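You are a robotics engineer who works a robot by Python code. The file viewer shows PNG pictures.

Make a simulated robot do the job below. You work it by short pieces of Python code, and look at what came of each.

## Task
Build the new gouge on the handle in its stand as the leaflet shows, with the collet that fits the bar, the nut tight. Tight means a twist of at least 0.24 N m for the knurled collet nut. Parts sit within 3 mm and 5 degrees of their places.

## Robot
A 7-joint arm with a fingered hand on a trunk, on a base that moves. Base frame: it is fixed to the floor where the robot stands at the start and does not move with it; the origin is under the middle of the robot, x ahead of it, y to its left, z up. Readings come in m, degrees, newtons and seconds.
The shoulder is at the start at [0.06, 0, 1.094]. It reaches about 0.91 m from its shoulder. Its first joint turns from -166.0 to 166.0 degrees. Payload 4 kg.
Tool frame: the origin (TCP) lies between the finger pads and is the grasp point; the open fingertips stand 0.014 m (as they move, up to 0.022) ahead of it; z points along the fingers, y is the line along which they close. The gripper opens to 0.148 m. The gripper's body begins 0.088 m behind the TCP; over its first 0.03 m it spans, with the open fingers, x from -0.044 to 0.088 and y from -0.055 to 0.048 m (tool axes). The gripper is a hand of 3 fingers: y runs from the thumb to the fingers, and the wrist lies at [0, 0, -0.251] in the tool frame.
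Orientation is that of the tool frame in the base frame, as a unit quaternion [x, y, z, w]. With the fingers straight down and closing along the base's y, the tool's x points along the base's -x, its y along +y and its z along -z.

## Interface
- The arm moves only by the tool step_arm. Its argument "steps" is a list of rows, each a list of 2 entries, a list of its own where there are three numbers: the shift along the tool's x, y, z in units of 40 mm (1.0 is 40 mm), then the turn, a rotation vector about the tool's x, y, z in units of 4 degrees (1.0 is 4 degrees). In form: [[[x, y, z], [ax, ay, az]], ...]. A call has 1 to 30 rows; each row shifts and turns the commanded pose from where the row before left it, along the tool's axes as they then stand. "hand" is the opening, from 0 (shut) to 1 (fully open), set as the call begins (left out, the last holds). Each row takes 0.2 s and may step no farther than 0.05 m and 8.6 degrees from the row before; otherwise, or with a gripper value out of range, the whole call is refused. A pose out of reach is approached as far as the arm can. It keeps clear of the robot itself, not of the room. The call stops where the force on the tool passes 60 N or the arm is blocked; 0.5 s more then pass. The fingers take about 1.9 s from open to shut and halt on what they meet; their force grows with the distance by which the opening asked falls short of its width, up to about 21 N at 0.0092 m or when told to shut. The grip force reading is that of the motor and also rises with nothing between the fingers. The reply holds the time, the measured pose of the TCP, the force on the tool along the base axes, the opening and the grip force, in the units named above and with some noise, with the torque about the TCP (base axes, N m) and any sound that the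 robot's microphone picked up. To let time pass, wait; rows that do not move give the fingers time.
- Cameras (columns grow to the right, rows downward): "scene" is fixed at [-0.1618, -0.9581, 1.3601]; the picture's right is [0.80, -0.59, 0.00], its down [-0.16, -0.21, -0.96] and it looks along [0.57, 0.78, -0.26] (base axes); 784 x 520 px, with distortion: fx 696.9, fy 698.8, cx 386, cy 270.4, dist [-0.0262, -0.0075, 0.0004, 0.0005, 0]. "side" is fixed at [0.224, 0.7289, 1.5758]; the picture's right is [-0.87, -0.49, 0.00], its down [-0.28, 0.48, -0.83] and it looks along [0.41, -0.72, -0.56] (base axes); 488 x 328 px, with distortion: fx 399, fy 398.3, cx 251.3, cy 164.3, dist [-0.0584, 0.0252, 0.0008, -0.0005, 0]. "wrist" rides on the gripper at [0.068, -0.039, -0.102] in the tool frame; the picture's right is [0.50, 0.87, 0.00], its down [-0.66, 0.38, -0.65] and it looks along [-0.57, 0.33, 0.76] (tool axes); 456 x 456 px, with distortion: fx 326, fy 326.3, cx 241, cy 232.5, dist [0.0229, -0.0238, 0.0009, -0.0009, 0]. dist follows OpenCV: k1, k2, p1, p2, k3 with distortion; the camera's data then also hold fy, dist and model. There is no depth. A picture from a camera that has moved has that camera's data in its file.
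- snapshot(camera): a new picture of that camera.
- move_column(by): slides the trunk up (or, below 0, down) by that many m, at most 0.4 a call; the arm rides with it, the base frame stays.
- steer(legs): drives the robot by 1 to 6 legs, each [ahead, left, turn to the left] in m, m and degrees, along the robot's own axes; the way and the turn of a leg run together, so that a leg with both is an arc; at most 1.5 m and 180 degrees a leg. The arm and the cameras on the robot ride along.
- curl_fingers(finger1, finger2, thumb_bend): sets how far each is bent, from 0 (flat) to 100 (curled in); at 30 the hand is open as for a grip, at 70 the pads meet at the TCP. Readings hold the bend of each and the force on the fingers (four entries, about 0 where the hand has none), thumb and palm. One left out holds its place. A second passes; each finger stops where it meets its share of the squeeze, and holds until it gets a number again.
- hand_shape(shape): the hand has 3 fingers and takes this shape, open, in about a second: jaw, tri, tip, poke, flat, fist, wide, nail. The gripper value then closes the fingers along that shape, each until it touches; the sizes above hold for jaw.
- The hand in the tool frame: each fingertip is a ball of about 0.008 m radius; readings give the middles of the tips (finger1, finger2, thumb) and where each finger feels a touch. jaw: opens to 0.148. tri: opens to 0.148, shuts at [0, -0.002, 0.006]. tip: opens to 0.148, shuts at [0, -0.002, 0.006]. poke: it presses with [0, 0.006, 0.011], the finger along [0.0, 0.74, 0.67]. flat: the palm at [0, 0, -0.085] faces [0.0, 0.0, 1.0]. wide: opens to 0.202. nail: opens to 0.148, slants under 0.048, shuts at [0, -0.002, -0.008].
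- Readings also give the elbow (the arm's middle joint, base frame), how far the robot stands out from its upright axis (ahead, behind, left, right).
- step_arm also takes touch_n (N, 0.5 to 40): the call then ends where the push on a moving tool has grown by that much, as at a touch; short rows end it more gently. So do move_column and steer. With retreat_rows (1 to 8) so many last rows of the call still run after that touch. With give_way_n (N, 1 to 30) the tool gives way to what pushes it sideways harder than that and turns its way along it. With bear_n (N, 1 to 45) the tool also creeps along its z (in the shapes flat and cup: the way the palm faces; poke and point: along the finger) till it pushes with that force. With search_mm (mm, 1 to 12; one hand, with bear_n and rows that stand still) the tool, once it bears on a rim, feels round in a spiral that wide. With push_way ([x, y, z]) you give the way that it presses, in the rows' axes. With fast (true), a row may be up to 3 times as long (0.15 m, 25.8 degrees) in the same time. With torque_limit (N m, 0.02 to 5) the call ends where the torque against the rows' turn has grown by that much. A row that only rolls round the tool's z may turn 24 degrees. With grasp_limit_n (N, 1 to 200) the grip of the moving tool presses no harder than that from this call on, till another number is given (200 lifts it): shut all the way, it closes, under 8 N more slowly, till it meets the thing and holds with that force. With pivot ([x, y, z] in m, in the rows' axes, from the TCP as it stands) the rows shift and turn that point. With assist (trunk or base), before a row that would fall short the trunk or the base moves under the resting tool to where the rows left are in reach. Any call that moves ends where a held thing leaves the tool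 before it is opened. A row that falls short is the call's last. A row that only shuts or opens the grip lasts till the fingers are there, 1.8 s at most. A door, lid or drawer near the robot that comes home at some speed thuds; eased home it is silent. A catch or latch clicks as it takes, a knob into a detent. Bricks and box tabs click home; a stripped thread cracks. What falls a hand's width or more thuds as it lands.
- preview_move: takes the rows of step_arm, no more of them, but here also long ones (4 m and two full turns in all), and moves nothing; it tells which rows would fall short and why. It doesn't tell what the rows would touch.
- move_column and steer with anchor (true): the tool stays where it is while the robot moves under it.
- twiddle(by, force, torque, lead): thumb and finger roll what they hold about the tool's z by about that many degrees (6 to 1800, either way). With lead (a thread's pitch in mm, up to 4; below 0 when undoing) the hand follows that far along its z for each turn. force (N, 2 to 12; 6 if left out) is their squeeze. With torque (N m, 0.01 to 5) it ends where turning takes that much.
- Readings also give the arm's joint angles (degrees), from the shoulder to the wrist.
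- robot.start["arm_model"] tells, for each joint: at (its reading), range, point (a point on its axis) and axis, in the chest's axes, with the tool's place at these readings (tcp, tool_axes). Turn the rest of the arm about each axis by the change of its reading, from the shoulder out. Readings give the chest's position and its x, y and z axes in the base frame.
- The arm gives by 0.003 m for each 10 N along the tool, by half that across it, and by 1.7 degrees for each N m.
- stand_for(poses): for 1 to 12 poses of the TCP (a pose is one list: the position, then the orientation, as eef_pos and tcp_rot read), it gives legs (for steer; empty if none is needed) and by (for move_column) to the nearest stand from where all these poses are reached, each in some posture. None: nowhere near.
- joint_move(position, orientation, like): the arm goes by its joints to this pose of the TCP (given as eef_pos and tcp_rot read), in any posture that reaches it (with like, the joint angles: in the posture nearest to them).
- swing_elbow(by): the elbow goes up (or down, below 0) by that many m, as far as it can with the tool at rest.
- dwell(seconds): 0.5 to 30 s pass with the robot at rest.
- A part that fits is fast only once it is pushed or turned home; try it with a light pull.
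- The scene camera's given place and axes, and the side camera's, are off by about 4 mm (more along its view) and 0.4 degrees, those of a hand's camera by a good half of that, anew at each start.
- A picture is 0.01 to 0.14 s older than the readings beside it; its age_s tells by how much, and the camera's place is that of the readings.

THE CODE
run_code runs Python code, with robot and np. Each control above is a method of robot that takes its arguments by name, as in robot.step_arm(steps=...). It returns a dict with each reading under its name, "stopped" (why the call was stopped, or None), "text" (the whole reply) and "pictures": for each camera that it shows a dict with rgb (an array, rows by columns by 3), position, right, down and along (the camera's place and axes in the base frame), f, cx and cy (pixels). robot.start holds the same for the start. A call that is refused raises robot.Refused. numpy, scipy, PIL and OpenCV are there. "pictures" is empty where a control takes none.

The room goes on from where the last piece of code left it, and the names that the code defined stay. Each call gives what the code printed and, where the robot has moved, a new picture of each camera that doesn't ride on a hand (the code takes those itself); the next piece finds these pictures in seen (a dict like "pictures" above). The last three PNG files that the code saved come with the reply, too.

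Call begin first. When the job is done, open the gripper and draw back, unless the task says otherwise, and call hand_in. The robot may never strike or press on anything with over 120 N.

Request:
begin()

```text
The code runs in /workdir/runs/start0.
time_s: 0.0
eef_pos: [0.2917, -0.1865, 1.2629]
tcp_rot: [0.0, 1.0, -0.001, 0.0]
ft_force: [-0.2, 0.3, 0.1]
wrist_torque: [0.04, 0.02, 0.01]
opening: 0.148
finger_force: 0.0
shape: jaw
bend: [30.0, 30.0, 30.0]
finger forces: [0.1, 0.0, 0.0, 0.1, 0.1, 0.0]
fingertips: [[0.0709, 0.0418, 0.0059], [-0.071, 0.041, 0.0061], [0.0, -0.0818, 0.0061]]
joint angles: [21.5, -9.7, -14.3, 91.5, -2.4, 97.9, -125.9]
elbow: [0.0354, -0.0002, 1.4345]
trunk travel left (down, up): [-0.529, 0.061]
robot x, y, heading: [-0.0012, 0.0014, -0.0]
stands out: [0.374, 0.285, 0.328, 0.277]
chest position: [0.0001, -0.0002, 1.0932]
chest axes: [[1.0, 0.0, 0.0], [0.0, 1.0, 0.0], [0.0, 0.0, 1.0]]
at 0 s; pictures: scene, side
```

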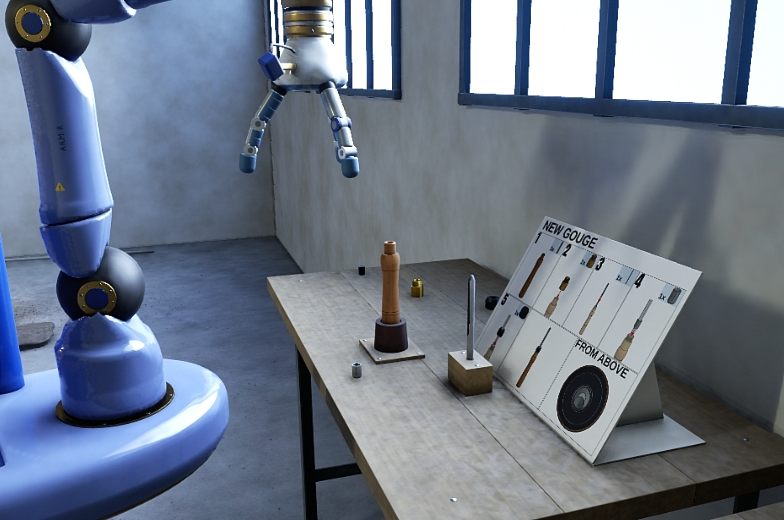

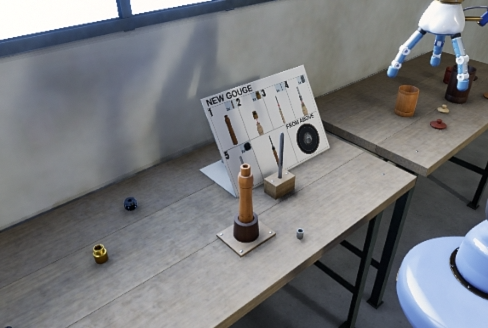

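```python
import numpy as np, cv2
from PIL import Image
print(robot.start.keys())
print(robot.start['arm_model'])
print(robot.start['text'])
for k,v in robot.start['pictures'].items():
    print(k,{a:(b if a!='rgb' else b.shape) for a,b in v.items()})
im=robot.start['pictures']['scene']['rgb']
Image.fromarray(im[200:480,460:720]).resize((1040,1120),Image.LANCZOS).save('a.png')
Image.fromarray(im[220:420,330:530]).resize((1000,1000),Image.LANCZOS).save('b.png')
w=robot.snapshot(camera='wrist')
print(w.keys())
Image.fromarray(w['pictures']['wrist']['rgb']).save('c.png')
```

```text
dict_keys(['stopped', 'text', 'time_s', 'eef_pos', 'tcp_rot', 'ft_force', 'wrist_torque', 'opening', 'finger_force', 'shape', 'bend', 'finger forces', 'fingertips', 'joint angles', 'elbow', 'trunk travel left (down, up)', 'robot x, y, heading', 'stands out', 'chest position', 'chest axes', 'pictures', 'arm_model'])
{'at': [21.45, -9.68, -14.28, 91.46, -2.4, 97.93, -125.87], 'range': [[-164.0, 164.0], [-84.0, 118.0], [-147.0, 147.0], [2.0, 147.0], [-164.0, 164.0], [-115.0, 115.0], [-172.0, 172.0]], 'point': [[0.06, 0.0, -0.1617], [0.06, 0.0, 0.0002], [0.0442, 0.0062, 0.0997], [0.0365, -0.0005, 0.338], [0.1146, -0.0588, 0.3883], [0.2911, -0.1865, 0.4187], [0.2911, -0.1865, 0.3487]], 'axis': [[0.0, 0.0, -1.0], [0.3657, 0.9307, 0.0], [-0.1565, 0.0615, 0.9858], [0.5807, 0.813, 0.0415], [0.8026, -0.5803, 0.1378], [0.5859, 0.8104, 0.0001], [0.0, 0.0001, -1.0]], 'slides': [False, False, False, False, False, False, False], 'tcp': [0.2911, -0.1864, 0.168], 'tool_axes': [[-1.0, 0.0, 0.0], [0.0, 1.0, 0.0001], [0.0, 0.0001, -1.0]]}
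time_s: 0.0
eef_pos: [0.2917, -0.1865, 1.2629]
tcp_rot: [0.0, 1.0, -0.001, 0.0]
ft_force: [-0.2, 0.3, 0.1]
wrist_torque: [0.04, 0.02, 0.01]
opening: 0.148
finger_force: 0.0
shape: jaw
bend: [30.0, 30.0, 30.0]
finger forces: [0.1, 0.0, 0.0, 0.1, 0.1, 0.0]
fingertips: [[0.0709, 0.0418, 0.0059], [-0.071, 0.041, 0.0061], [0.0, -0.0818, 0.0061]]
joint angles: [21.5, -9.7, -14.3, 91.5, -2.4, 97.9, -125.9]
elbow: [0.0354, -0.0002, 1.4345]
trunk travel left (down, up): [-0.529, 0.061]
robot x, y, heading: [-0.0012, 0.0014, -0.0]
stands out: [0.374, 0.285, 0.328, 0.277]
chest position: [0.0001, -0.0002, 1.0932]
chest axes: [[1.0, 0.0, 0.0], [0.0, 1.0, 0.0], [0.0, 0.0, 1.0]]
scene {'position': array([-0.1618, -0.9581,  1.3601]), 'right': array([ 0.8042, -0.5944,  0.    ]), 'down': array([-0.1571, -0.2126, -0.9644]), 'along': array([ 0.5732,  0.7756, -0.2643]), 'f': 696.9, 'cx': 386.0, 'cy': 270.4, 'fy': 698.8, 'dist': array([-0.0262, -0.0075,  0.0004,  0.0005,  0.    ]), 'model': 'radial', 'age_s': 0.033, 'rgb': (520, 784, 3)}
wrist {'position': array([ 0.2225, -0.2262,  1.3621]), 'right': array([-5.002e-01,  8.659e-01,  6.000e-04]), 'down': array([0.6562, 0.3785, 0.6528]), 'along': array([ 0.565 ,  0.327 , -0.7575]), 'f': 326.0, 'cx': 241.0, 'cy': 232.5, 'fy': 326.3, 'dist': array([ 0.0229, -0.0238,  0.0009, -0.0009,  0.    ]), 'model': 'radial', 'age_s': 0.047, 'rgb': (456, 456, 3)}
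side {'position': array([0.224 , 0.7289, 1.5758]), 'right': array([-0.869 , -0.4949,  0.    ]), 'down': array([-0.2759,  0.4845, -0.8302]), 'along': array([ 0.4108, -0.7214, -0.5575]), 'f': 399.0, 'cx': 251.3, 'cy': 164.3, 'fy': 398.3, 'dist': array([-0.0584,  0.0252,  0.0008, -0.0005,  0.    ]), 'model': 'radial', 'age_s': 0.039, 'rgb': (328, 488, 3)}
dict_keys(['stopped', 'text', 'taken', 'pictures'])
at 0 s; pictures: a.png, b.png, c.png
```

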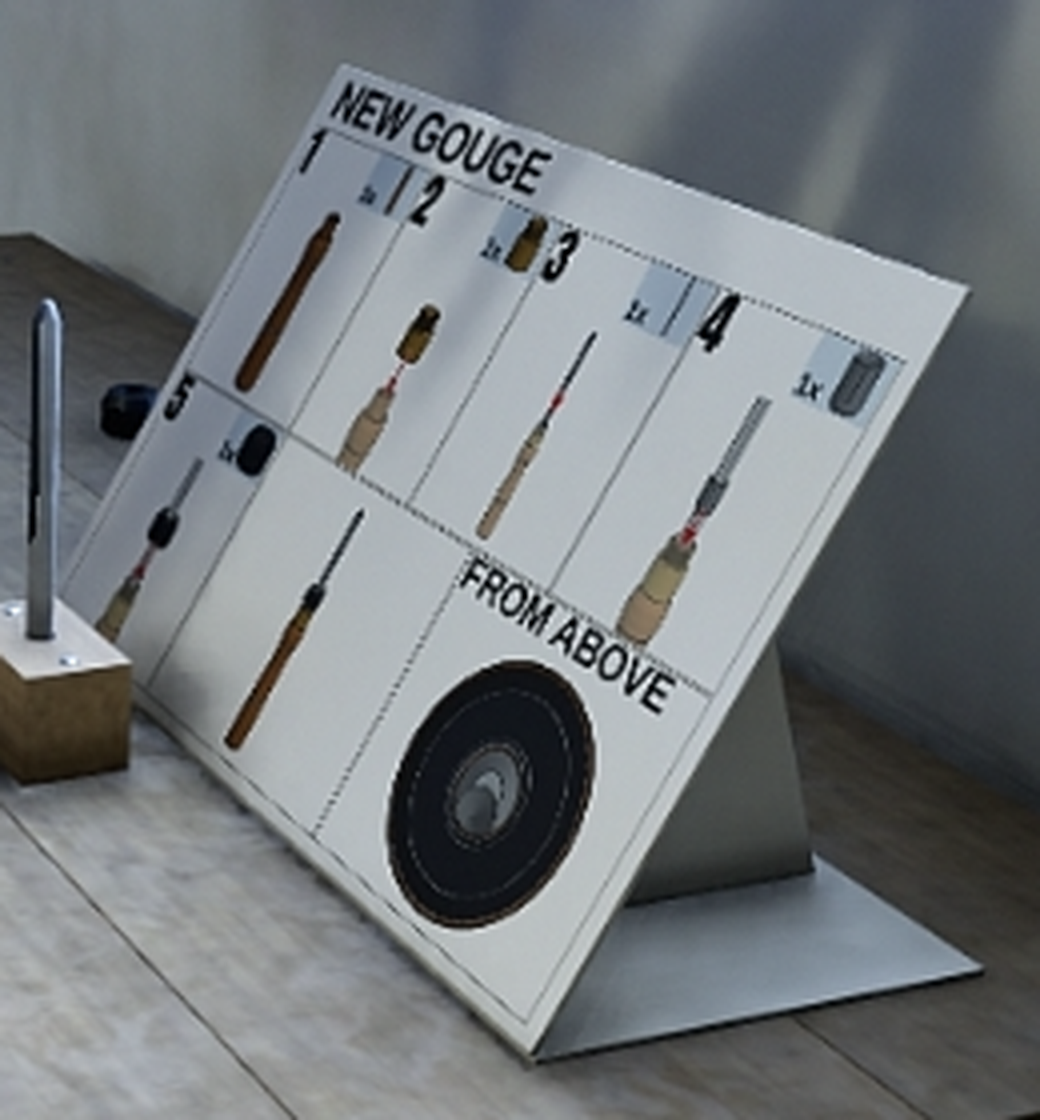

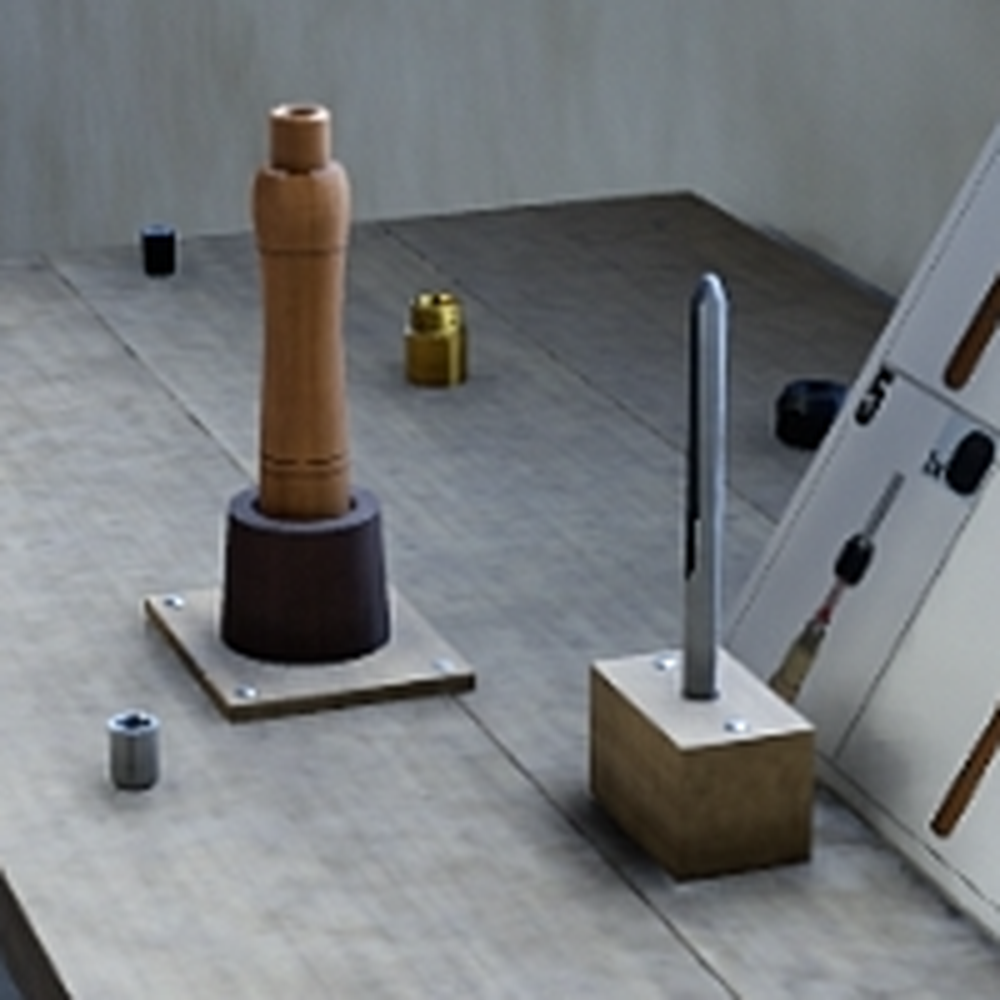

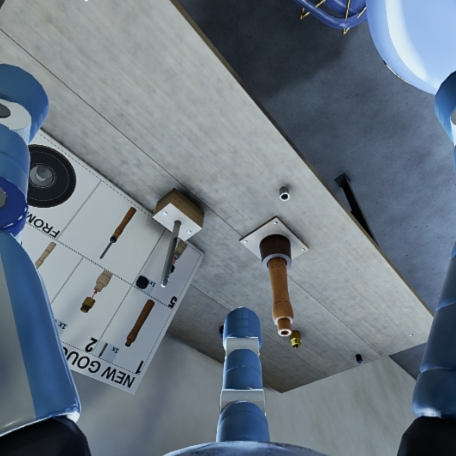

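```python
from scipy.spatial.transform import Rotation as Rot
def ray(cam,u,v):
    K=np.array([[cam['f'],0,cam['cx']],[0,cam['fy'],cam['cy']],[0,0,1.]])
    p=cv2.undistortPoints(np.array([[[u,v]]],float),K,np.array(cam['dist'],float))[0,0]
    d=p[0]*np.array(cam['right'])+p[1]*np.array(cam['down'])+np.array(cam['along'])
    return np.array(cam['position']),d/np.linalg.norm(d)
def proj(cam,P):
    P=np.atleast_2d(np.array(P,float))-cam['position']
    X=np.stack([P@cam['right'],P@cam['down'],P@cam['along']],1)
    K=np.array([[cam['f'],0,cam['cx']],[0,cam['fy'],cam['cy']],[0,0,1.]])
    return cv2.projectPoints(X,np.zeros(3),np.zeros(3),K,np.array(cam['dist'],float))[0][:,0]
def tri(*obs):
    A=np.zeros((3,3));b=np.zeros(3);rs=[]
    for cam,u,v in obs:
        o,d=ray(cam,u,v);M=np.eye(3)-np.outer(d,d);A+=M;b+=M@o;rs.append((o,M))
    P=np.linalg.solve(A,b)
    return P.round(4),[round(float(np.linalg.norm(M@(P-o))),4) for o,M in rs]
def onz(cam,u,v,z):
    o,d=ray(cam,u,v);return o+d*(z-o[2])/d[2]
S=robot.start['pictures']['scene'];D=robot.start['pictures']['side'];W=w['pictures']['wrist']
print('handle top',tri((S,390,242),(D,245,166),(W,285,332)))
print('collet',tri((S,356.6,370),(D,299.5,234),(W,284.5,193)))
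print('brass',tri((S,417.5,288),(D,99.5,254),(W,295.5,339)))
print('nut',tri((S,492.5,303),(D,130,204)))
print('black collet',tri((S,361.6,270),(W,358.5,357)))
print('bar top',tri((S,472,275),(D,282,134),(W,163,286)))
print('bar base',tri((S,470,359),(D,280,178),(W,178,223)))
print('plate corner',tri((S,376.5,363.5),(D,275,234),(W,276,218)))
Image.fromarray(D['rgb']).resize((1464,984),Image.LANCZOS).save('a.png')
Image.fromarray(W['rgb']).resize((1140,1140),Image.LANCZOS).rotate(180).save('b.png')
```

```text
handle top (array([0.6094, 0.078 , 1.0599]), [0.0037, 0.0031, 0.0067])
collet (array([0.4853, 0.0142, 0.8529]), [0.0045, 0.003, 0.0074])
brass (array([0.8765, 0.3252, 0.8591]), [0.0068, 0.0018, 0.0085])
nut (array([0.9571, 0.14  , 0.8552]), [0.0024, 0.0024])
black collet (array([0.8548, 0.5408, 0.8624]), [0.0081, 0.0081])
bar top (array([ 0.6208, -0.1364,  1.0397]), [0.0051, 0.0009, 0.0042])
bar base (array([ 0.6202, -0.1374,  0.8897]), [0.0055, 0.0003, 0.0059])
plate corner (array([0.5459, 0.0371, 0.8437]), [0.0044, 0.0018, 0.0059])
at 0 s; pictures: a.png, b.png
```

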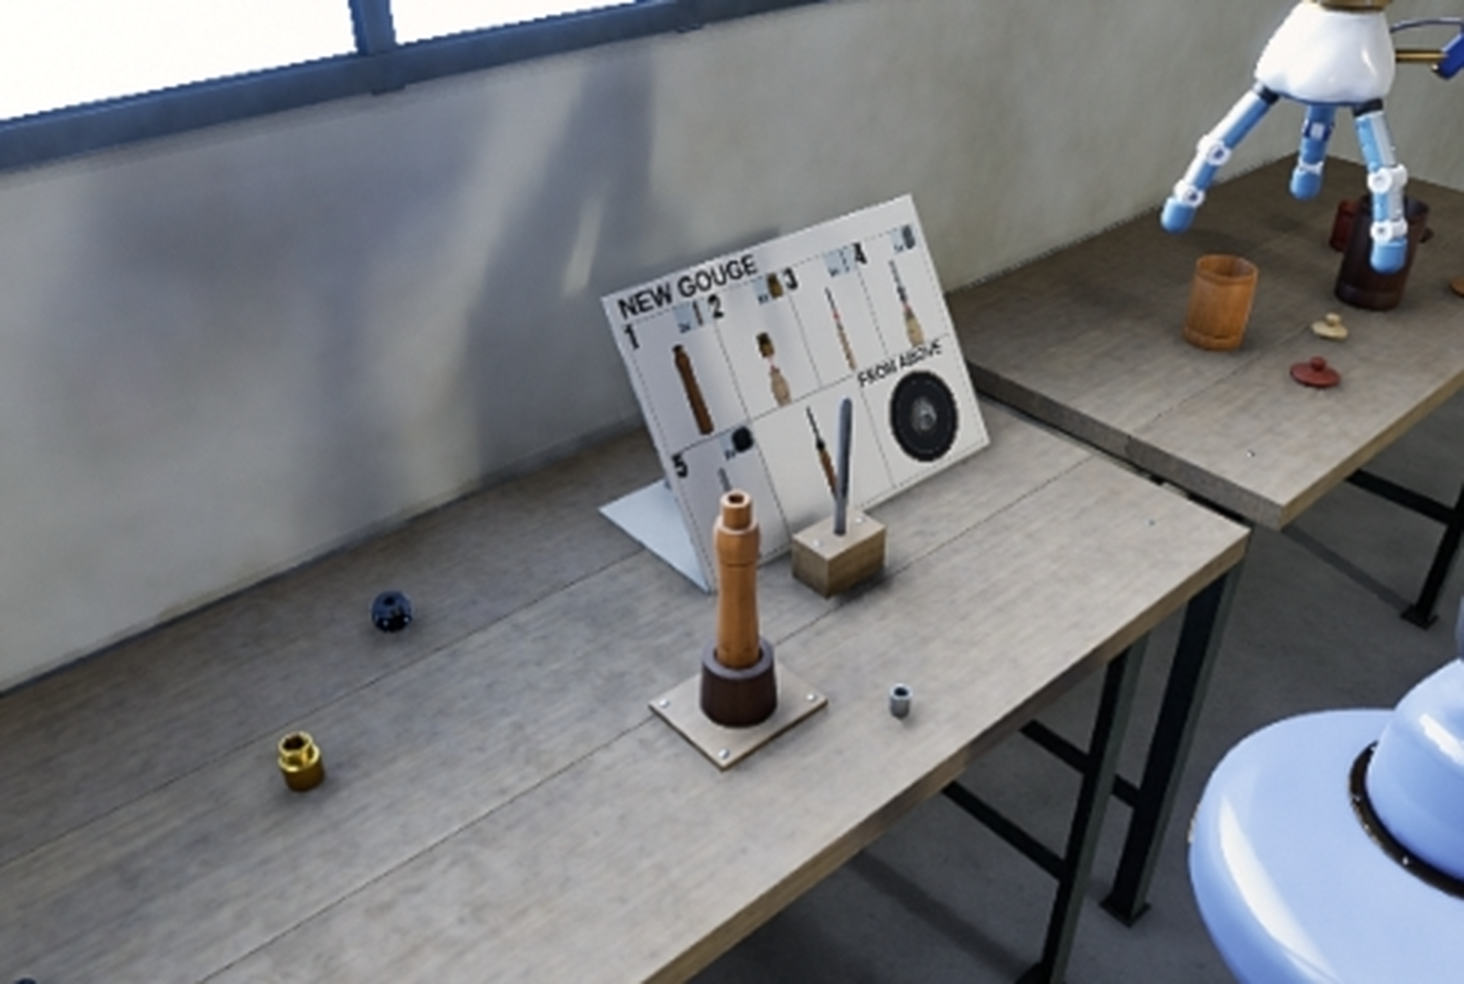

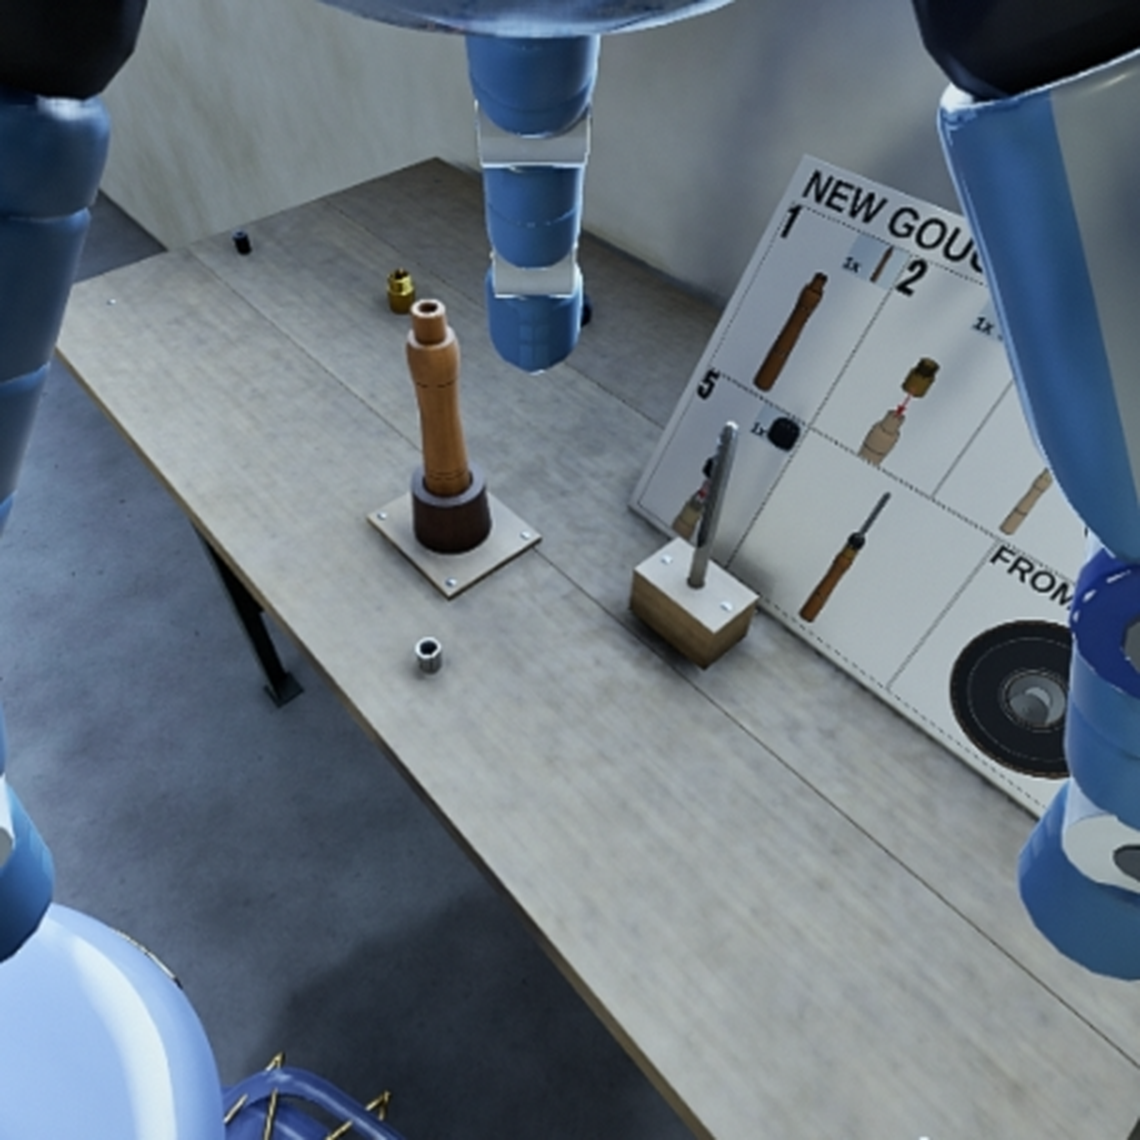

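```python
print('leaf TL',tri((S,545.5,216.5),(D,200.5,99),(W,456-805/2.5,456-157/2.5)))
print('leaf TR',tri((S,702,272),(D,303.5,65)))
print('leaf BR',tri((S,594,465),(D,329.5,147.5)))
print('leaf BL',tri((D,236.5,197),(W,456-630/2.5,456-505/2.5)))
zt=0.84
for n,c,u,v in [('S far-left corner',S,267,277),('S far back',S,468,258),('S edge',S,385,519),('D corner',D,416,177),('D edge',D,214,327),('D back',D,0,231)]:
    print(n,onz(c,u,v,zt).round(3))
last=dict(robot.start)
def upd(r):
    global last
    for k,v in r.items():
        if k!='pictures': last[k]=v
    return r
def pose():
    return np.array(last['eef_pos'],float),Rot.from_quat(last['tcp_rot'])
def rows_between(p0,R0,p1,R1,ds=0.04,da=7.5,n=None):
    p1=np.array(p1,float)
    rv=(R0.inv()*R1).as_rotvec()
    if n is None: n=max(1,int(np.ceil(np.linalg.norm(p1-p0)/ds-1e-9)),int(np.ceil(np.degrees(np.linalg.norm(rv))/da-1e-9)))
    rows=[];R=R0
    for i in range(n):
        d=R.inv().apply((p1-p0)/n)
        rows.append([(d/0.04).tolist(),(np.degrees(rv/n)/4).tolist()])
        R=R*Rot.from_rotvec(rv/n)
    return rows
def brief(r,tag=''):
    print(tag,'t',r.get('time_s'),'pos',r.get('eef_pos'),'F',r.get('ft_force'),'T',r.get('wrist_torque'),'open',r.get('opening'),'grip',r.get('finger_force'),'stopped:',r.get('stopped'))
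    extra=[k for k in r if k not in robot.start and k not in('taken',)]
    for k in extra: print('   ',k,':',r[k])
def step(rows,**kw):
    r=upd(robot.step_arm(steps=rows,**kw));return r
def goto(p,R=None,ds=0.04,da=7.5,quiet=False,**kw):
    p0,R0=pose()
    if R is None:R=R0
    rows=rows_between(p0,R0,p,R,ds,da)
    for i in range(0,len(rows),30):
        r=step(rows[i:i+30],**kw)
        if r['stopped']:break
    p1,R1=pose()
    if not quiet:
        brief(r,'goto');print('    err mm',((p1-p)*1000).round(1),'deg',round(np.degrees((R1.inv()*R).magnitude()),2),'q',last['joint angles'])
    return r
def prev(p,R):
    p0,R0=pose()
    r=robot.preview_move(steps=rows_between(p0,R0,p,R,0.1,15));print(r['text']);return r
def Rdown(yaw=0):
    return Rot.from_euler('z',yaw,degrees=True)*Rot.from_quat([0,1,0,0])
def snap(c='wrist'):
    return robot.snapshot(camera=c)['pictures'][c]
def save(cam,name,scale=2,rot=True,box=None):
    im=cam['rgb'] if isinstance(cam,dict) else cam
    if box is not None: im=im[box[1]:box[3],box[0]:box[2]]
    I=Image.fromarray(im).resize((int(im.shape[1]*scale),int(im.shape[0]*scale)),Image.BICUBIC)
    if rot:I=I.rotate(180)
    I.save(name)
p,R=pose()
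CAMP=R.inv().apply(W['position']-p);CAMR=np.stack([R.inv().apply(W[k]) for k in('right','down','along')],1)
print(CAMP,CAMR)
for P in [(0.8765,0.3252,0.86),(0.957,0.14,0.86),(0.855,0.541,0.86),(0.61,0.078,1.25)]:
    print(P,robot.stand_for(poses=[list(P)+[0,1,0,0]])['text'])
```

```text
leaf TL (array([ 0.8531, -0.0904,  1.1057]), [0.0043, 0.0026, 0.0069])
leaf TR (array([ 0.7143, -0.4871,  1.1097]), [0.0019, 0.0019])
leaf BR (array([ 0.5758, -0.4421,  0.8477]), [0.001, 0.001])
leaf BL (array([ 0.7098, -0.0422,  0.8449]), [0.0045, 0.0045])
S far-left corner [0.664 0.707 0.84 ]
S far back [1.249 0.535 0.84 ]
S edge [ 0.279 -0.359  0.84 ]
D corner [ 0.274 -0.42   0.84 ]
D edge [0.534 0.34  0.84 ]
D back [1.194 0.391 0.84 ]
[ 0.0692     -0.03989832 -0.0991204 ] [[ 0.5002     -0.6562     -0.565     ]
 [ 0.86589707  0.37719364  0.32851434]
 [-0.0023318  -0.65355569  0.75684449]]
(0.8765, 0.3252, 0.86) legs: [[0.3, 0.375, 0.0]]
by: 0.0
(0.957, 0.14, 0.86) legs: [[0.45, 0.0, 0.0]]
by: -0.2
(0.855, 0.541, 0.86) legs: [[0.3, 0.375, 0.0]]
by: 0.0
(0.61, 0.078, 1.25) legs: [[0.225, 0.15, 0.0]]
by: 0.0
at 0 s; pictures: scene, side
```

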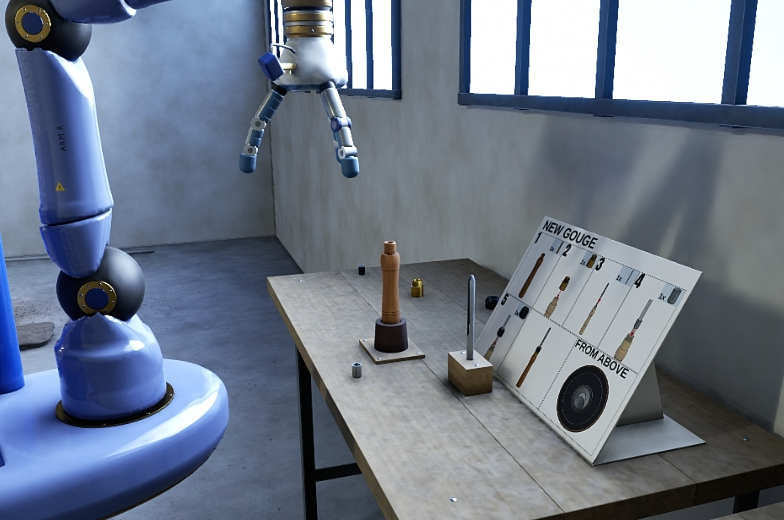

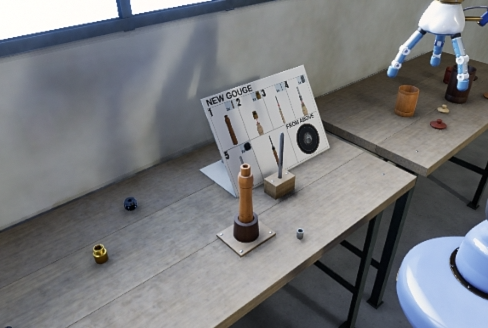

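```python
TA=np.radians(-19.2)
U=np.array([np.cos(TA),np.sin(TA),0]);V=np.array([-np.sin(TA),np.cos(TA),0]);Z=np.array([0,0,1.])
def uvz(u,v,z): return u*U+v*V+z*Z
def touvz(P): P=np.array(P);return np.array([P@U,P@V,P[2]])
CAMP=np.array([0.068,-0.039,-0.102])
def campose(target,dist,az,el):
    # camera looks along azimuth az (deg), el deg below the horizon; picture upside down
    a=np.radians(az);e=np.radians(el)
    al=np.array([np.cos(a)*np.cos(e),np.sin(a)*np.cos(e),-np.sin(e)])
    ri=np.array([-np.sin(a),np.cos(a),0]);do=np.cross(al,ri)
    Rc=np.stack([ri,do,al],1)
    R=Rot.from_matrix(Rc@CAMR.T)
    return np.array(target)-al*dist-R.apply(CAMP),R
ps=[]
for i in range(5):
    r=upd(robot.dwell(seconds=0.5));c=snap();print(r['eef_pos'],r['tcp_rot'],c['position'],c['along'])
print(r['text'])
p,R=campose(uvz(0.76,-0.03,0.985),0.33,-19.2,40)
print(p,touvz(p));prev(p,R)
```

```text
[0.2916, -0.1865, 1.2629] [0.0, 1.0, -0.001, 0.0] [ 0.2225 -0.2262  1.3621] [ 0.5651  0.327  -0.7575]
[0.2917, -0.1865, 1.2628] [0.0, 1.0, -0.001, 0.0] [ 0.2225 -0.2262  1.3621] [ 0.565   0.327  -0.7575]
[0.2917, -0.1865, 1.2629] [0.0, 1.0, -0.001, 0.0] [ 0.2225 -0.2262  1.3621] [ 0.565   0.327  -0.7575]
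[0.2917, -0.1865, 1.2629] [0.0, 1.0, -0.001, 0.0] [ 0.2225 -0.2262  1.3621] [ 0.565   0.327  -0.7575]
[0.2917, -0.1865, 1.2628] [0.0, 1.0, -0.001, 0.0] [ 0.2225 -0.2262  1.3621] [ 0.565   0.327  -0.7575]
time_s: 2.5
eef_pos: [0.2917, -0.1865, 1.2628]
tcp_rot: [0.0, 1.0, -0.001, 0.0]
ft_force: [0.4, -0.5, -0.2]
mean force: [0.4, 0.3, 0.18]
wrist_torque: [0.04, 0.0, 0.0]
opening: 0.148
finger_force: 0.1
shape: jaw
bend: [30.0, 30.0, 30.0]
finger forces: [0.0, 0.0, 0.0, 0.0, 0.1, 0.0]
fingertips: [[0.0709, 0.0418, 0.0059], [-0.071, 0.041, 0.0061], [0.0, -0.0818, 0.0061]]
joint angles: [21.5, -9.7, -14.3, 91.5, -2.4, 97.9, -125.9]
elbow: [0.0354, -0.0002, 1.4345]
trunk travel left (down, up): [-0.529, 0.061]
robot x, y, heading: [-0.0012, 0.0014, -0.0]
stands out: [0.374, 0.285, 0.328, 0.277]
chest position: [0.0001, -0.0002, 1.0932]
chest axes: [[1.0, 0.0, 0.0], [0.0, 1.0, 0.0], [0.0, 0.0, 1.0]]
[ 0.55742839 -0.22639985  1.10894805] [ 0.60087756 -0.03048707  1.10894805]
every row is in reach
fingertips at the last pose, as now bent (base frame): [[0.543, -0.146, 1.095], [0.634, -0.253, 1.115], [0.496, -0.28, 1.096]]
at 3 s; pictures: scene, side
```

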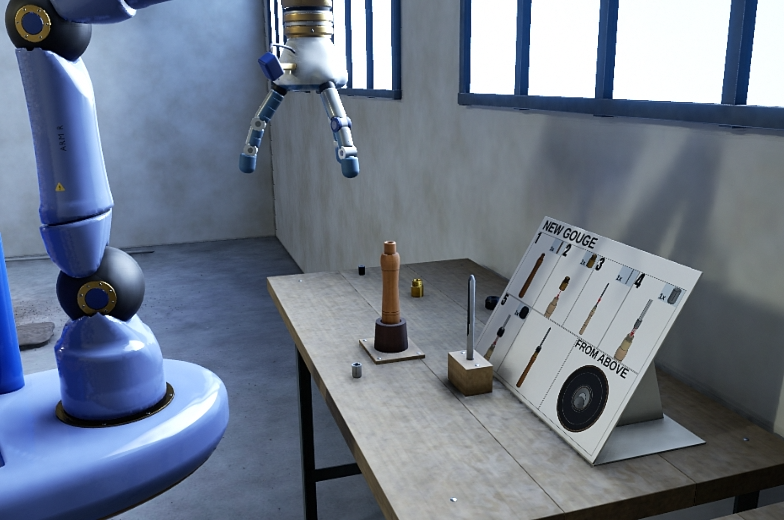

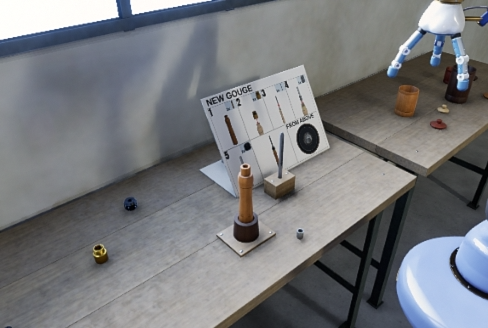

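```python
goto(p+[0,0,0.08],R);goto(p,R)
L1=snap();save(L1,'a.png',2.5)
```

```text
goto t 4.4 pos [0.5552, -0.2268, 1.1891] F [-0.5, -0.3, 0.5] T [0.01, -0.03, -0.03] open 0.148 grip 0.0 stopped: None
    joints allow a turn about the tool's z of : [260.0, -110.0]
    err mm [-2.2 -0.4  0.2] deg 0.51 q [17.5, 27.7, -13.2, 58.4, 7.6, 85.9, -69.6]
goto t 5.6 pos [0.5593, -0.2266, 1.1072] F [0.2, 0.2, 0.1] T [-0.02, -0.02, 0.01] open 0.148 grip 0.0 stopped: None
    joints allow a turn about the tool's z of : [270.0, -110.0]
    err mm [ 1.9 -0.2 -1.7] deg 0.51 q [16.3, 26.9, -12.7, 74.2, 7.2, 70.2, -69.4]
at 6 s; pictures: scene, side, a.png
```

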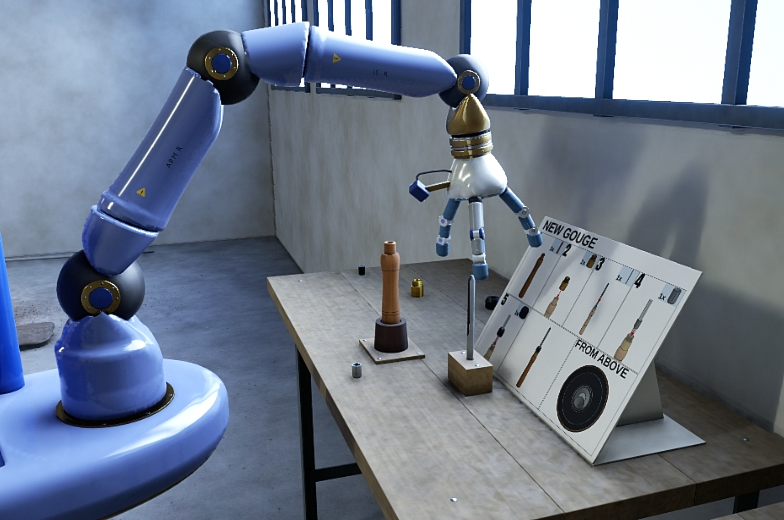

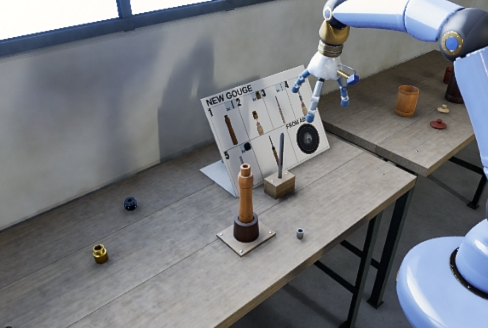

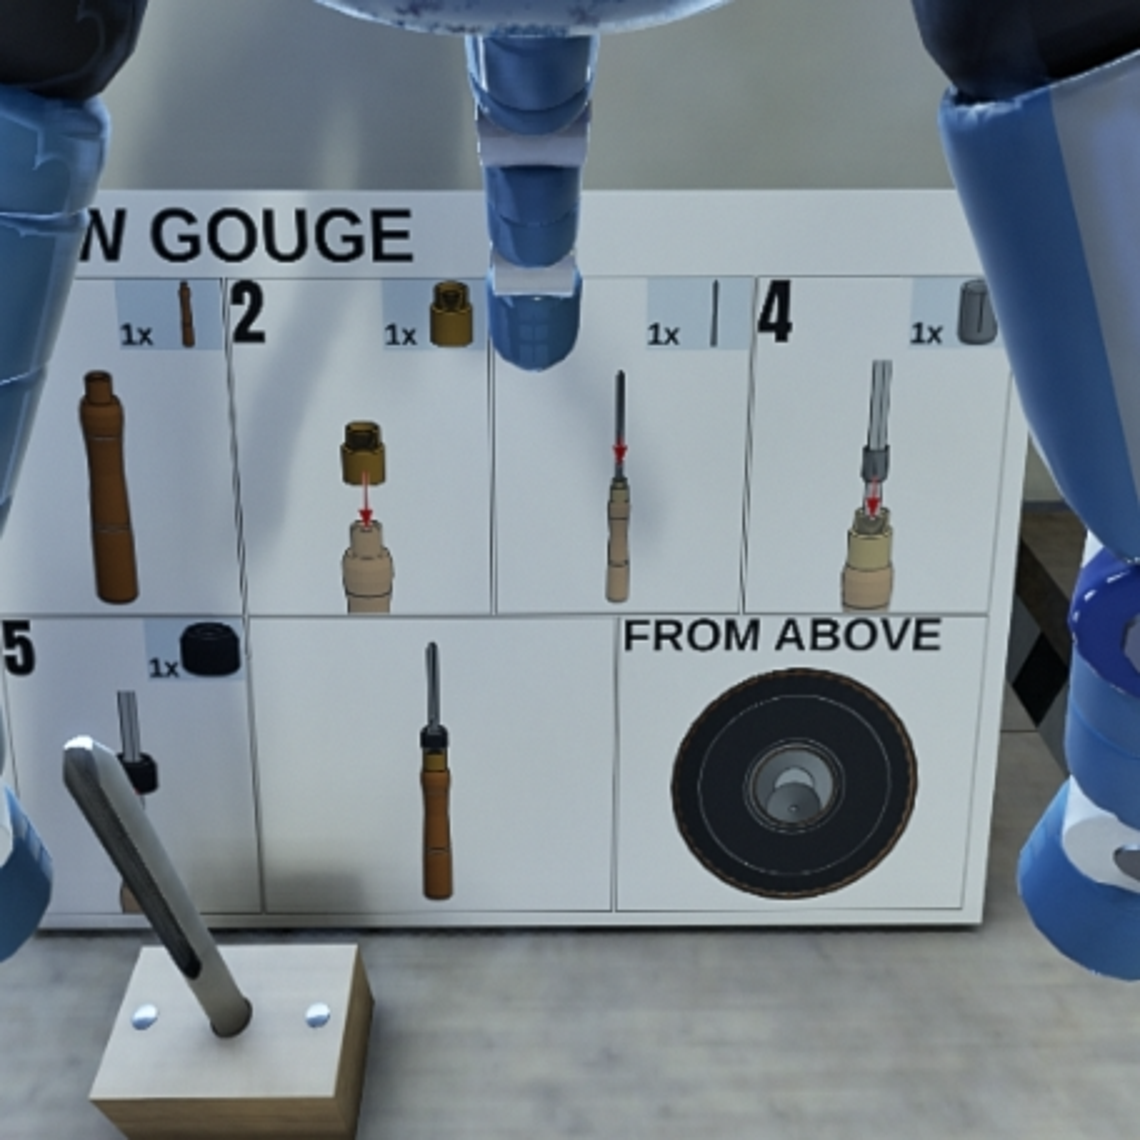

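```python
CMD=[np.array(last['eef_pos']),Rot.from_quat(last['tcp_rot'])]
def step(rows,**kw):
    global CMD
    r=upd(robot.step_arm(steps=rows,**kw))
    p,R=CMD
    for s,a in rows:
        p=p+R.apply(np.array(s)*0.04);R=R*Rot.from_rotvec(np.radians(np.array(a)*4))
    if r['stopped'] or any(k in kw for k in('bear_n','give_way_n','pivot')): CMD=list(pose())
    else: CMD=[p,R]
    return r
def sync():
    global CMD
    CMD=list(pose())
def goto(p,R=None,ds=0.04,da=7.5,quiet=False,meas=False,**kw):
    if meas: sync()
    p0,R0=CMD
    if R is None:R=R0
    rows=rows_between(p0,R0,p,R,ds,da)
    for i in range(0,len(rows),30):
        r=step(rows[i:i+30],**kw)
        if r['stopped']:break
    p1,R1=pose()
    if not quiet:
        brief(r,'goto');print('    err mm',((p1-p)*1000).round(1),'rot',np.degrees((R1*R.inv()).as_rotvec()).round(2),'q',last['joint angles'])
    return r
def brief(r,tag=''):
    print(tag,'t',r.get('time_s'),'pos',r.get('eef_pos'),'F',r.get('ft_force'),'T',r.get('wrist_torque'),'open',r.get('opening'),'grip',r.get('finger_force'),'stopped:',r.get('stopped'))
    extra=[k for k in r if k not in robot.start and k not in('taken',) and not k.startswith('joints allow')]
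    for k in extra: print('   ',k,':',r[k])
p,R=campose(uvz(0.785,-0.14,1.02),0.22,-19.2,35)
print(touvz(p));goto(p,R);L2=snap();save(L2,'a.png',2.5)
p,R=campose(uvz(0.735,-0.13,0.93),0.22,-19.2,38)
print(touvz(p));goto(p,R);L3=snap();save(L3,'b.png',2.5)
p,R=campose(uvz(0.785,-0.14,1.02),0.22,-19.2,35);goto(p+[0,0,0.03],R)
p,R=campose(uvz(0.79,0.03,1.03),0.22,-19.2,40)
print(touvz(p));goto(p,R);L4=snap();save(L4,'c.png',2.5)
```

```text
[ 0.70578701 -0.14048707  1.06651454]
goto t 6.9 pos [0.621, -0.3632, 1.0676] F [-0.2, 0.4, -0.2] T [0.0, 0.01, 0.02] open 0.148 grip 0.0 stopped: None
    err mm [0.7 1.6 1.1] rot [-0.09  0.29  0.26] q [30.5, 51.4, -10.5, 39.4, 12.4, 76.3, -78.6]
[ 0.65832995 -0.13048707  0.98059649]
goto t 8.0 pos [0.5809, -0.3375, 0.9785] F [0.5, -0.4, -0.2] T [0.01, -0.01, -0.01] open 0.148 grip 0.1 stopped: None
    err mm [ 2.1  2.2 -2.1] rot [-0.   -0.24  0.17] q [28.7, 44.1, -9.9, 68.2, 11.8, 57.6, -81.6]
goto t 9.4 pos [0.6216, -0.3636, 1.097] F [0.0, 0.0, 0.4] T [0.01, 0.01, 0.02] open 0.148 grip 0.1 stopped: None
    err mm [1.3 1.2 0.5] rot [0.13 0.2  0.19] q [32.0, 55.0, -9.2, 26.7, 11.7, 85.2, -77.0]
[0.71514244 0.02951293 1.08324141]
goto t 11.0 pos [0.6859, -0.2073, 1.0826] F [0.9, -0.9, -0.4] T [0.03, 0.0, 0.0] open 0.148 grip 0.0 stopped: None
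    err mm [ 0.8  0.  -0.6] rot [-0.25  0.1  -0.02] q [16.1, 58.8, -9.9, 21.3, 8.2, 91.0, -60.5]
at 11 s; pictures: scene, side, a.png, b.png, c.png
```

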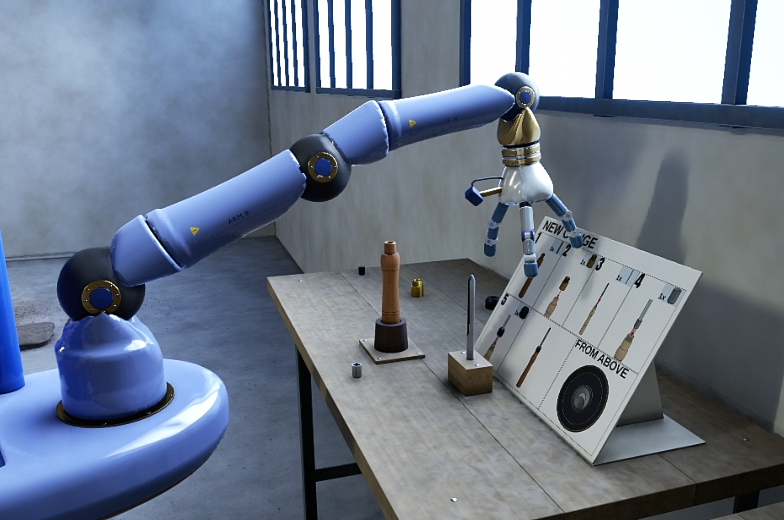

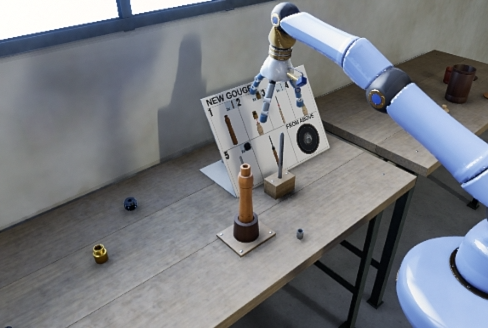

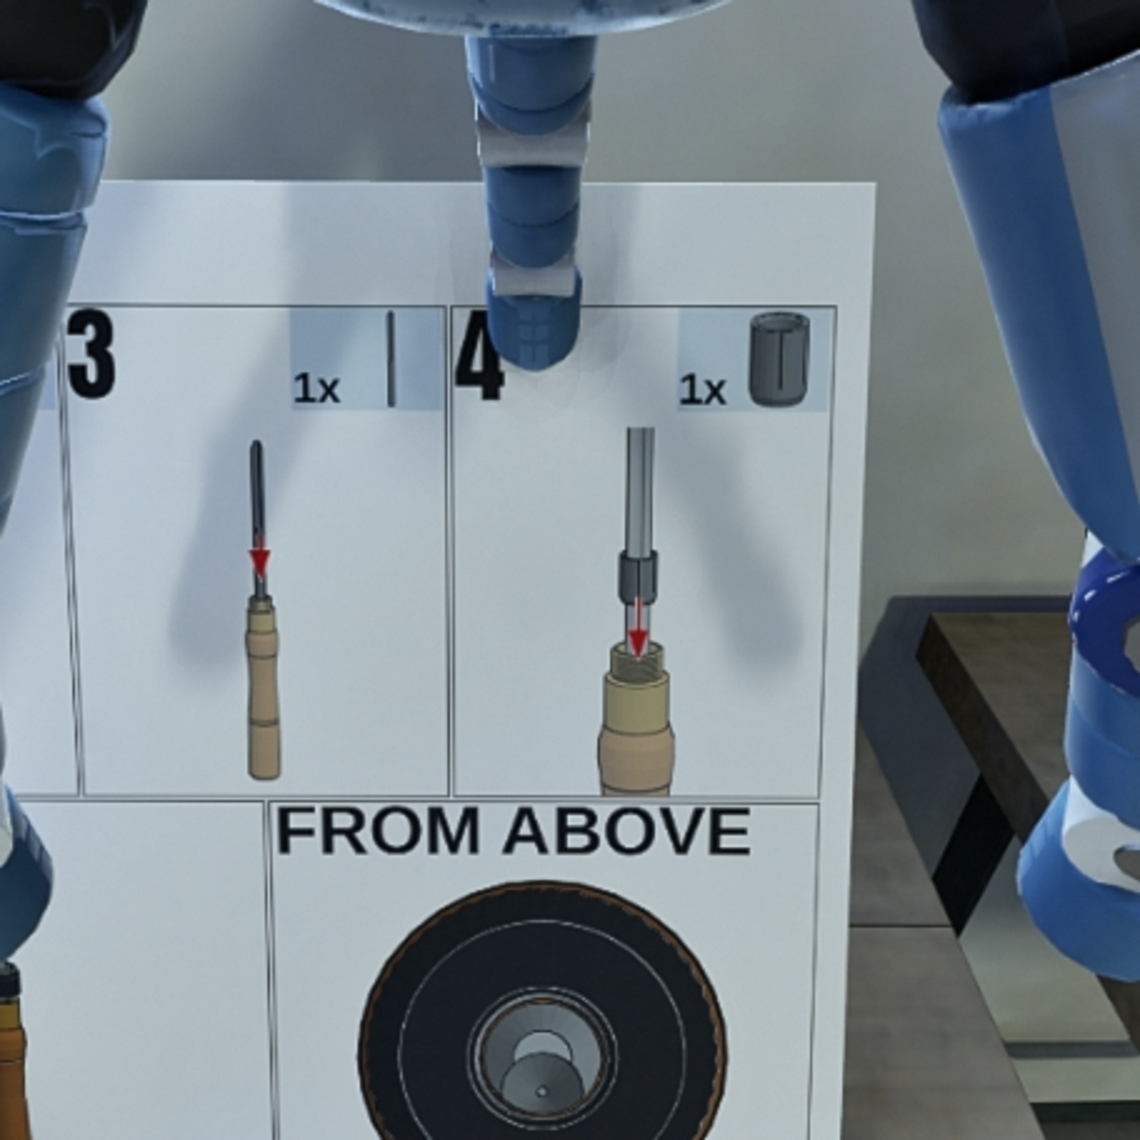

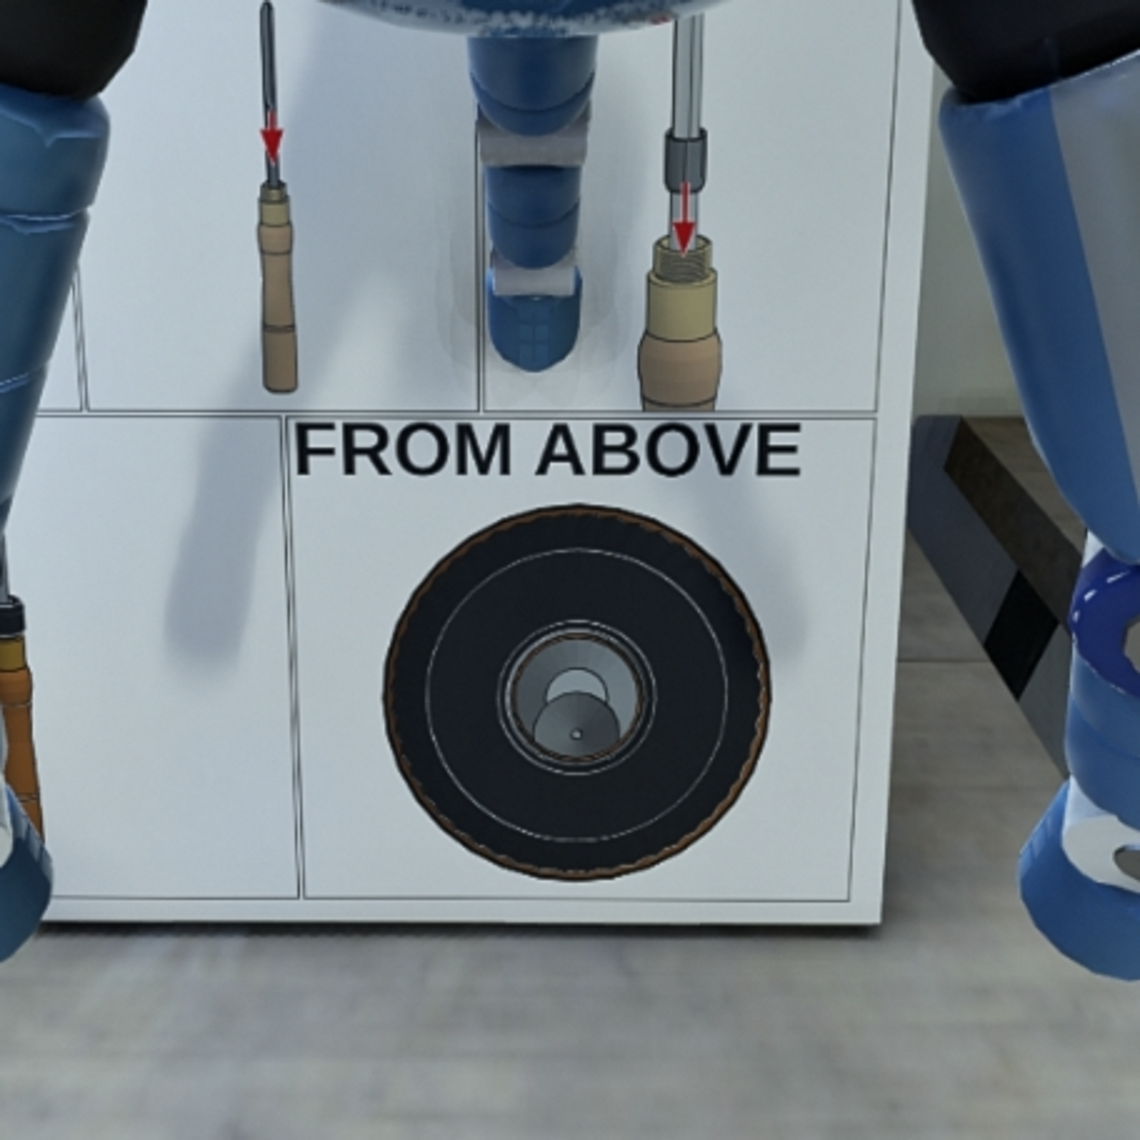

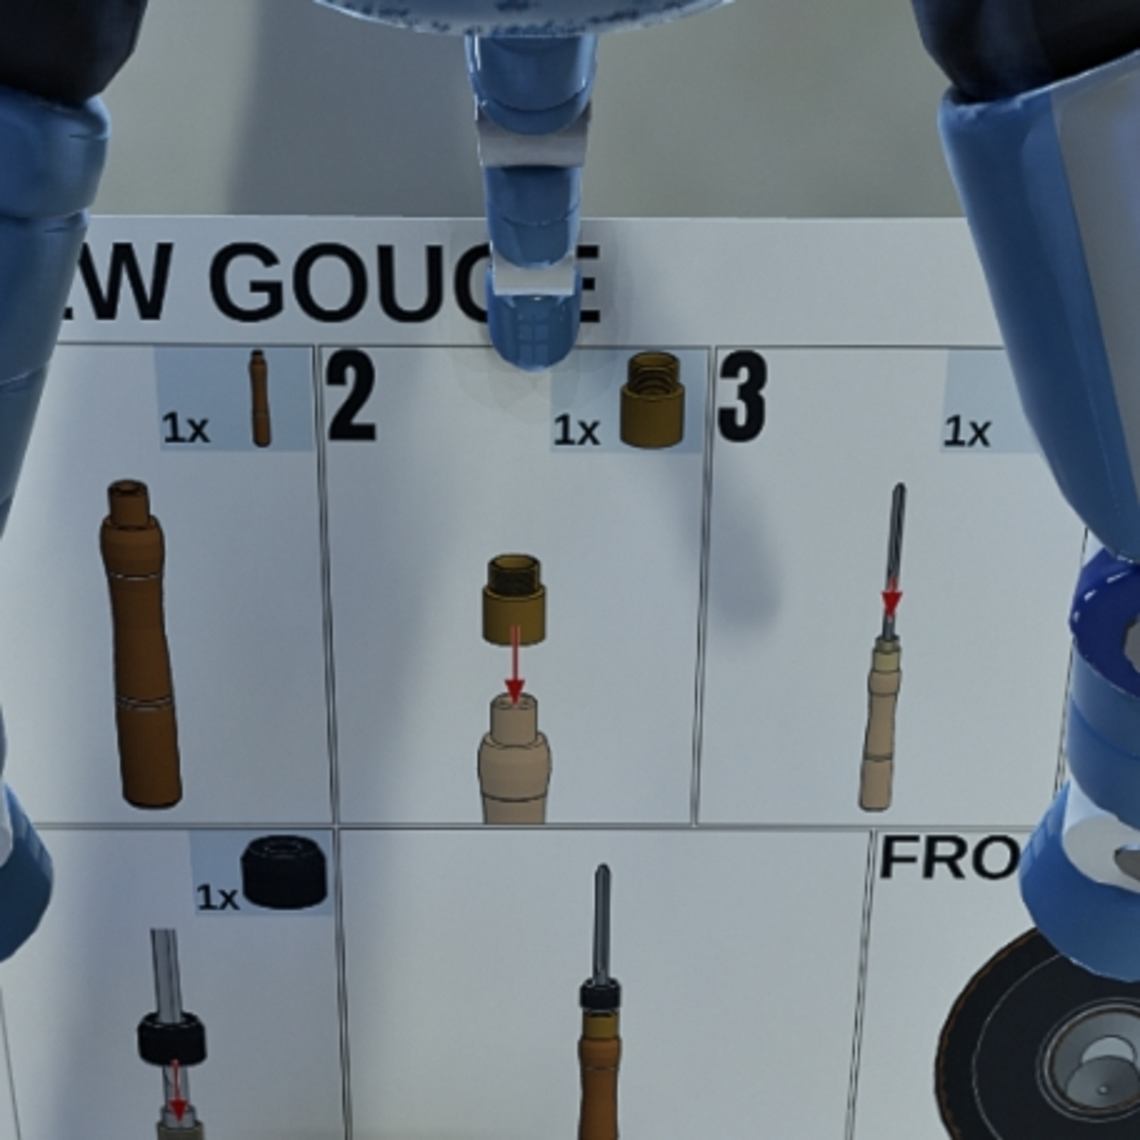

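```python
views={}
def view(name,target,dist,az,el,**kw):
    p,R=campose(target,dist,az,el)
    goto(p,R,**kw);robot.dwell(seconds=0.5);r=upd(robot.dwell(seconds=0.5));c=snap();c['tcp']=pose();views[name]=c;return c
p,R=CMD;goto(p-U*0.12+Z*0.07,R)
c=view('bar1',[0.62,-0.137,1.0],0.24,-19,45);save(c,'a.png',2.5)
p,R=CMD;goto(p+Z*0.08,R)
c=view('h1',[0.609,0.078,1.06],0.20,-19,50);save(c,'b.png',2.5)
c=view('h2',[0.609,0.078,1.06],0.20,45,50);save(c,'c.png',2.5)
```

```text
goto t 12.3 pos [0.5699, -0.1665, 1.1533] F [-0.2, 0.0, 0.6] T [0.02, 0.0, 0.03] open 0.148 grip 0.0 stopped: None
    err mm [-1.8  1.4  0.1] rot [ 0.01 -0.15  0.01] q [8.4, 24.5, -14.5, 69.7, 6.3, 77.2, -62.9]
goto t 13.4 pos [0.5411, -0.1094, 1.075] F [0.3, -0.5, -0.1] T [0.0, 0.01, 0.0] open 0.148 grip 0.0 stopped: None
    err mm [0.8 0.7 1.3] rot [ 0.09 -0.23  0.31] q [2.9, 21.5, -12.7, 87.7, 4.7, 67.0, -57.5]
goto t 15.2 pos [0.5393, -0.1086, 1.1547] F [0.7, 0.1, -1.0] T [0.03, 0.03, 0.0] open 0.148 grip 0.0 stopped: None
    err mm [-1.   1.5  1. ] rot [ 0.15 -0.39  0.31] q [3.5, 19.9, -12.6, 75.7, 4.1, 80.5, -57.0]
goto t 16.8 pos [0.56, 0.0938, 1.1127] F [0.0, 0.0, 0.1] T [-0.02, -0.03, -0.05] open 0.148 grip 0.2 stopped: None
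    err mm [-0.  -0.5  2.6] rot [-0.37  0.05 -0.02] q [-14.4, 27.4, -5.7, 71.2, 2.5, 82.4, -32.1]
goto t 20.1 pos [0.5723, 0.0415, 1.1097] F [0.2, 0.3, -0.3] T [-0.01, 0.02, 0.0] open 0.148 grip 0.0 stopped: None
    err mm [-0.5  0.3 -0.4] rot [ 0.16 -0.08  0.41] q [-2.6, 28.2, 3.7, 70.4, -2.3, 82.1, -99.3]
at 21 s; pictures: scene, side, a.png, b.png, c.png
```

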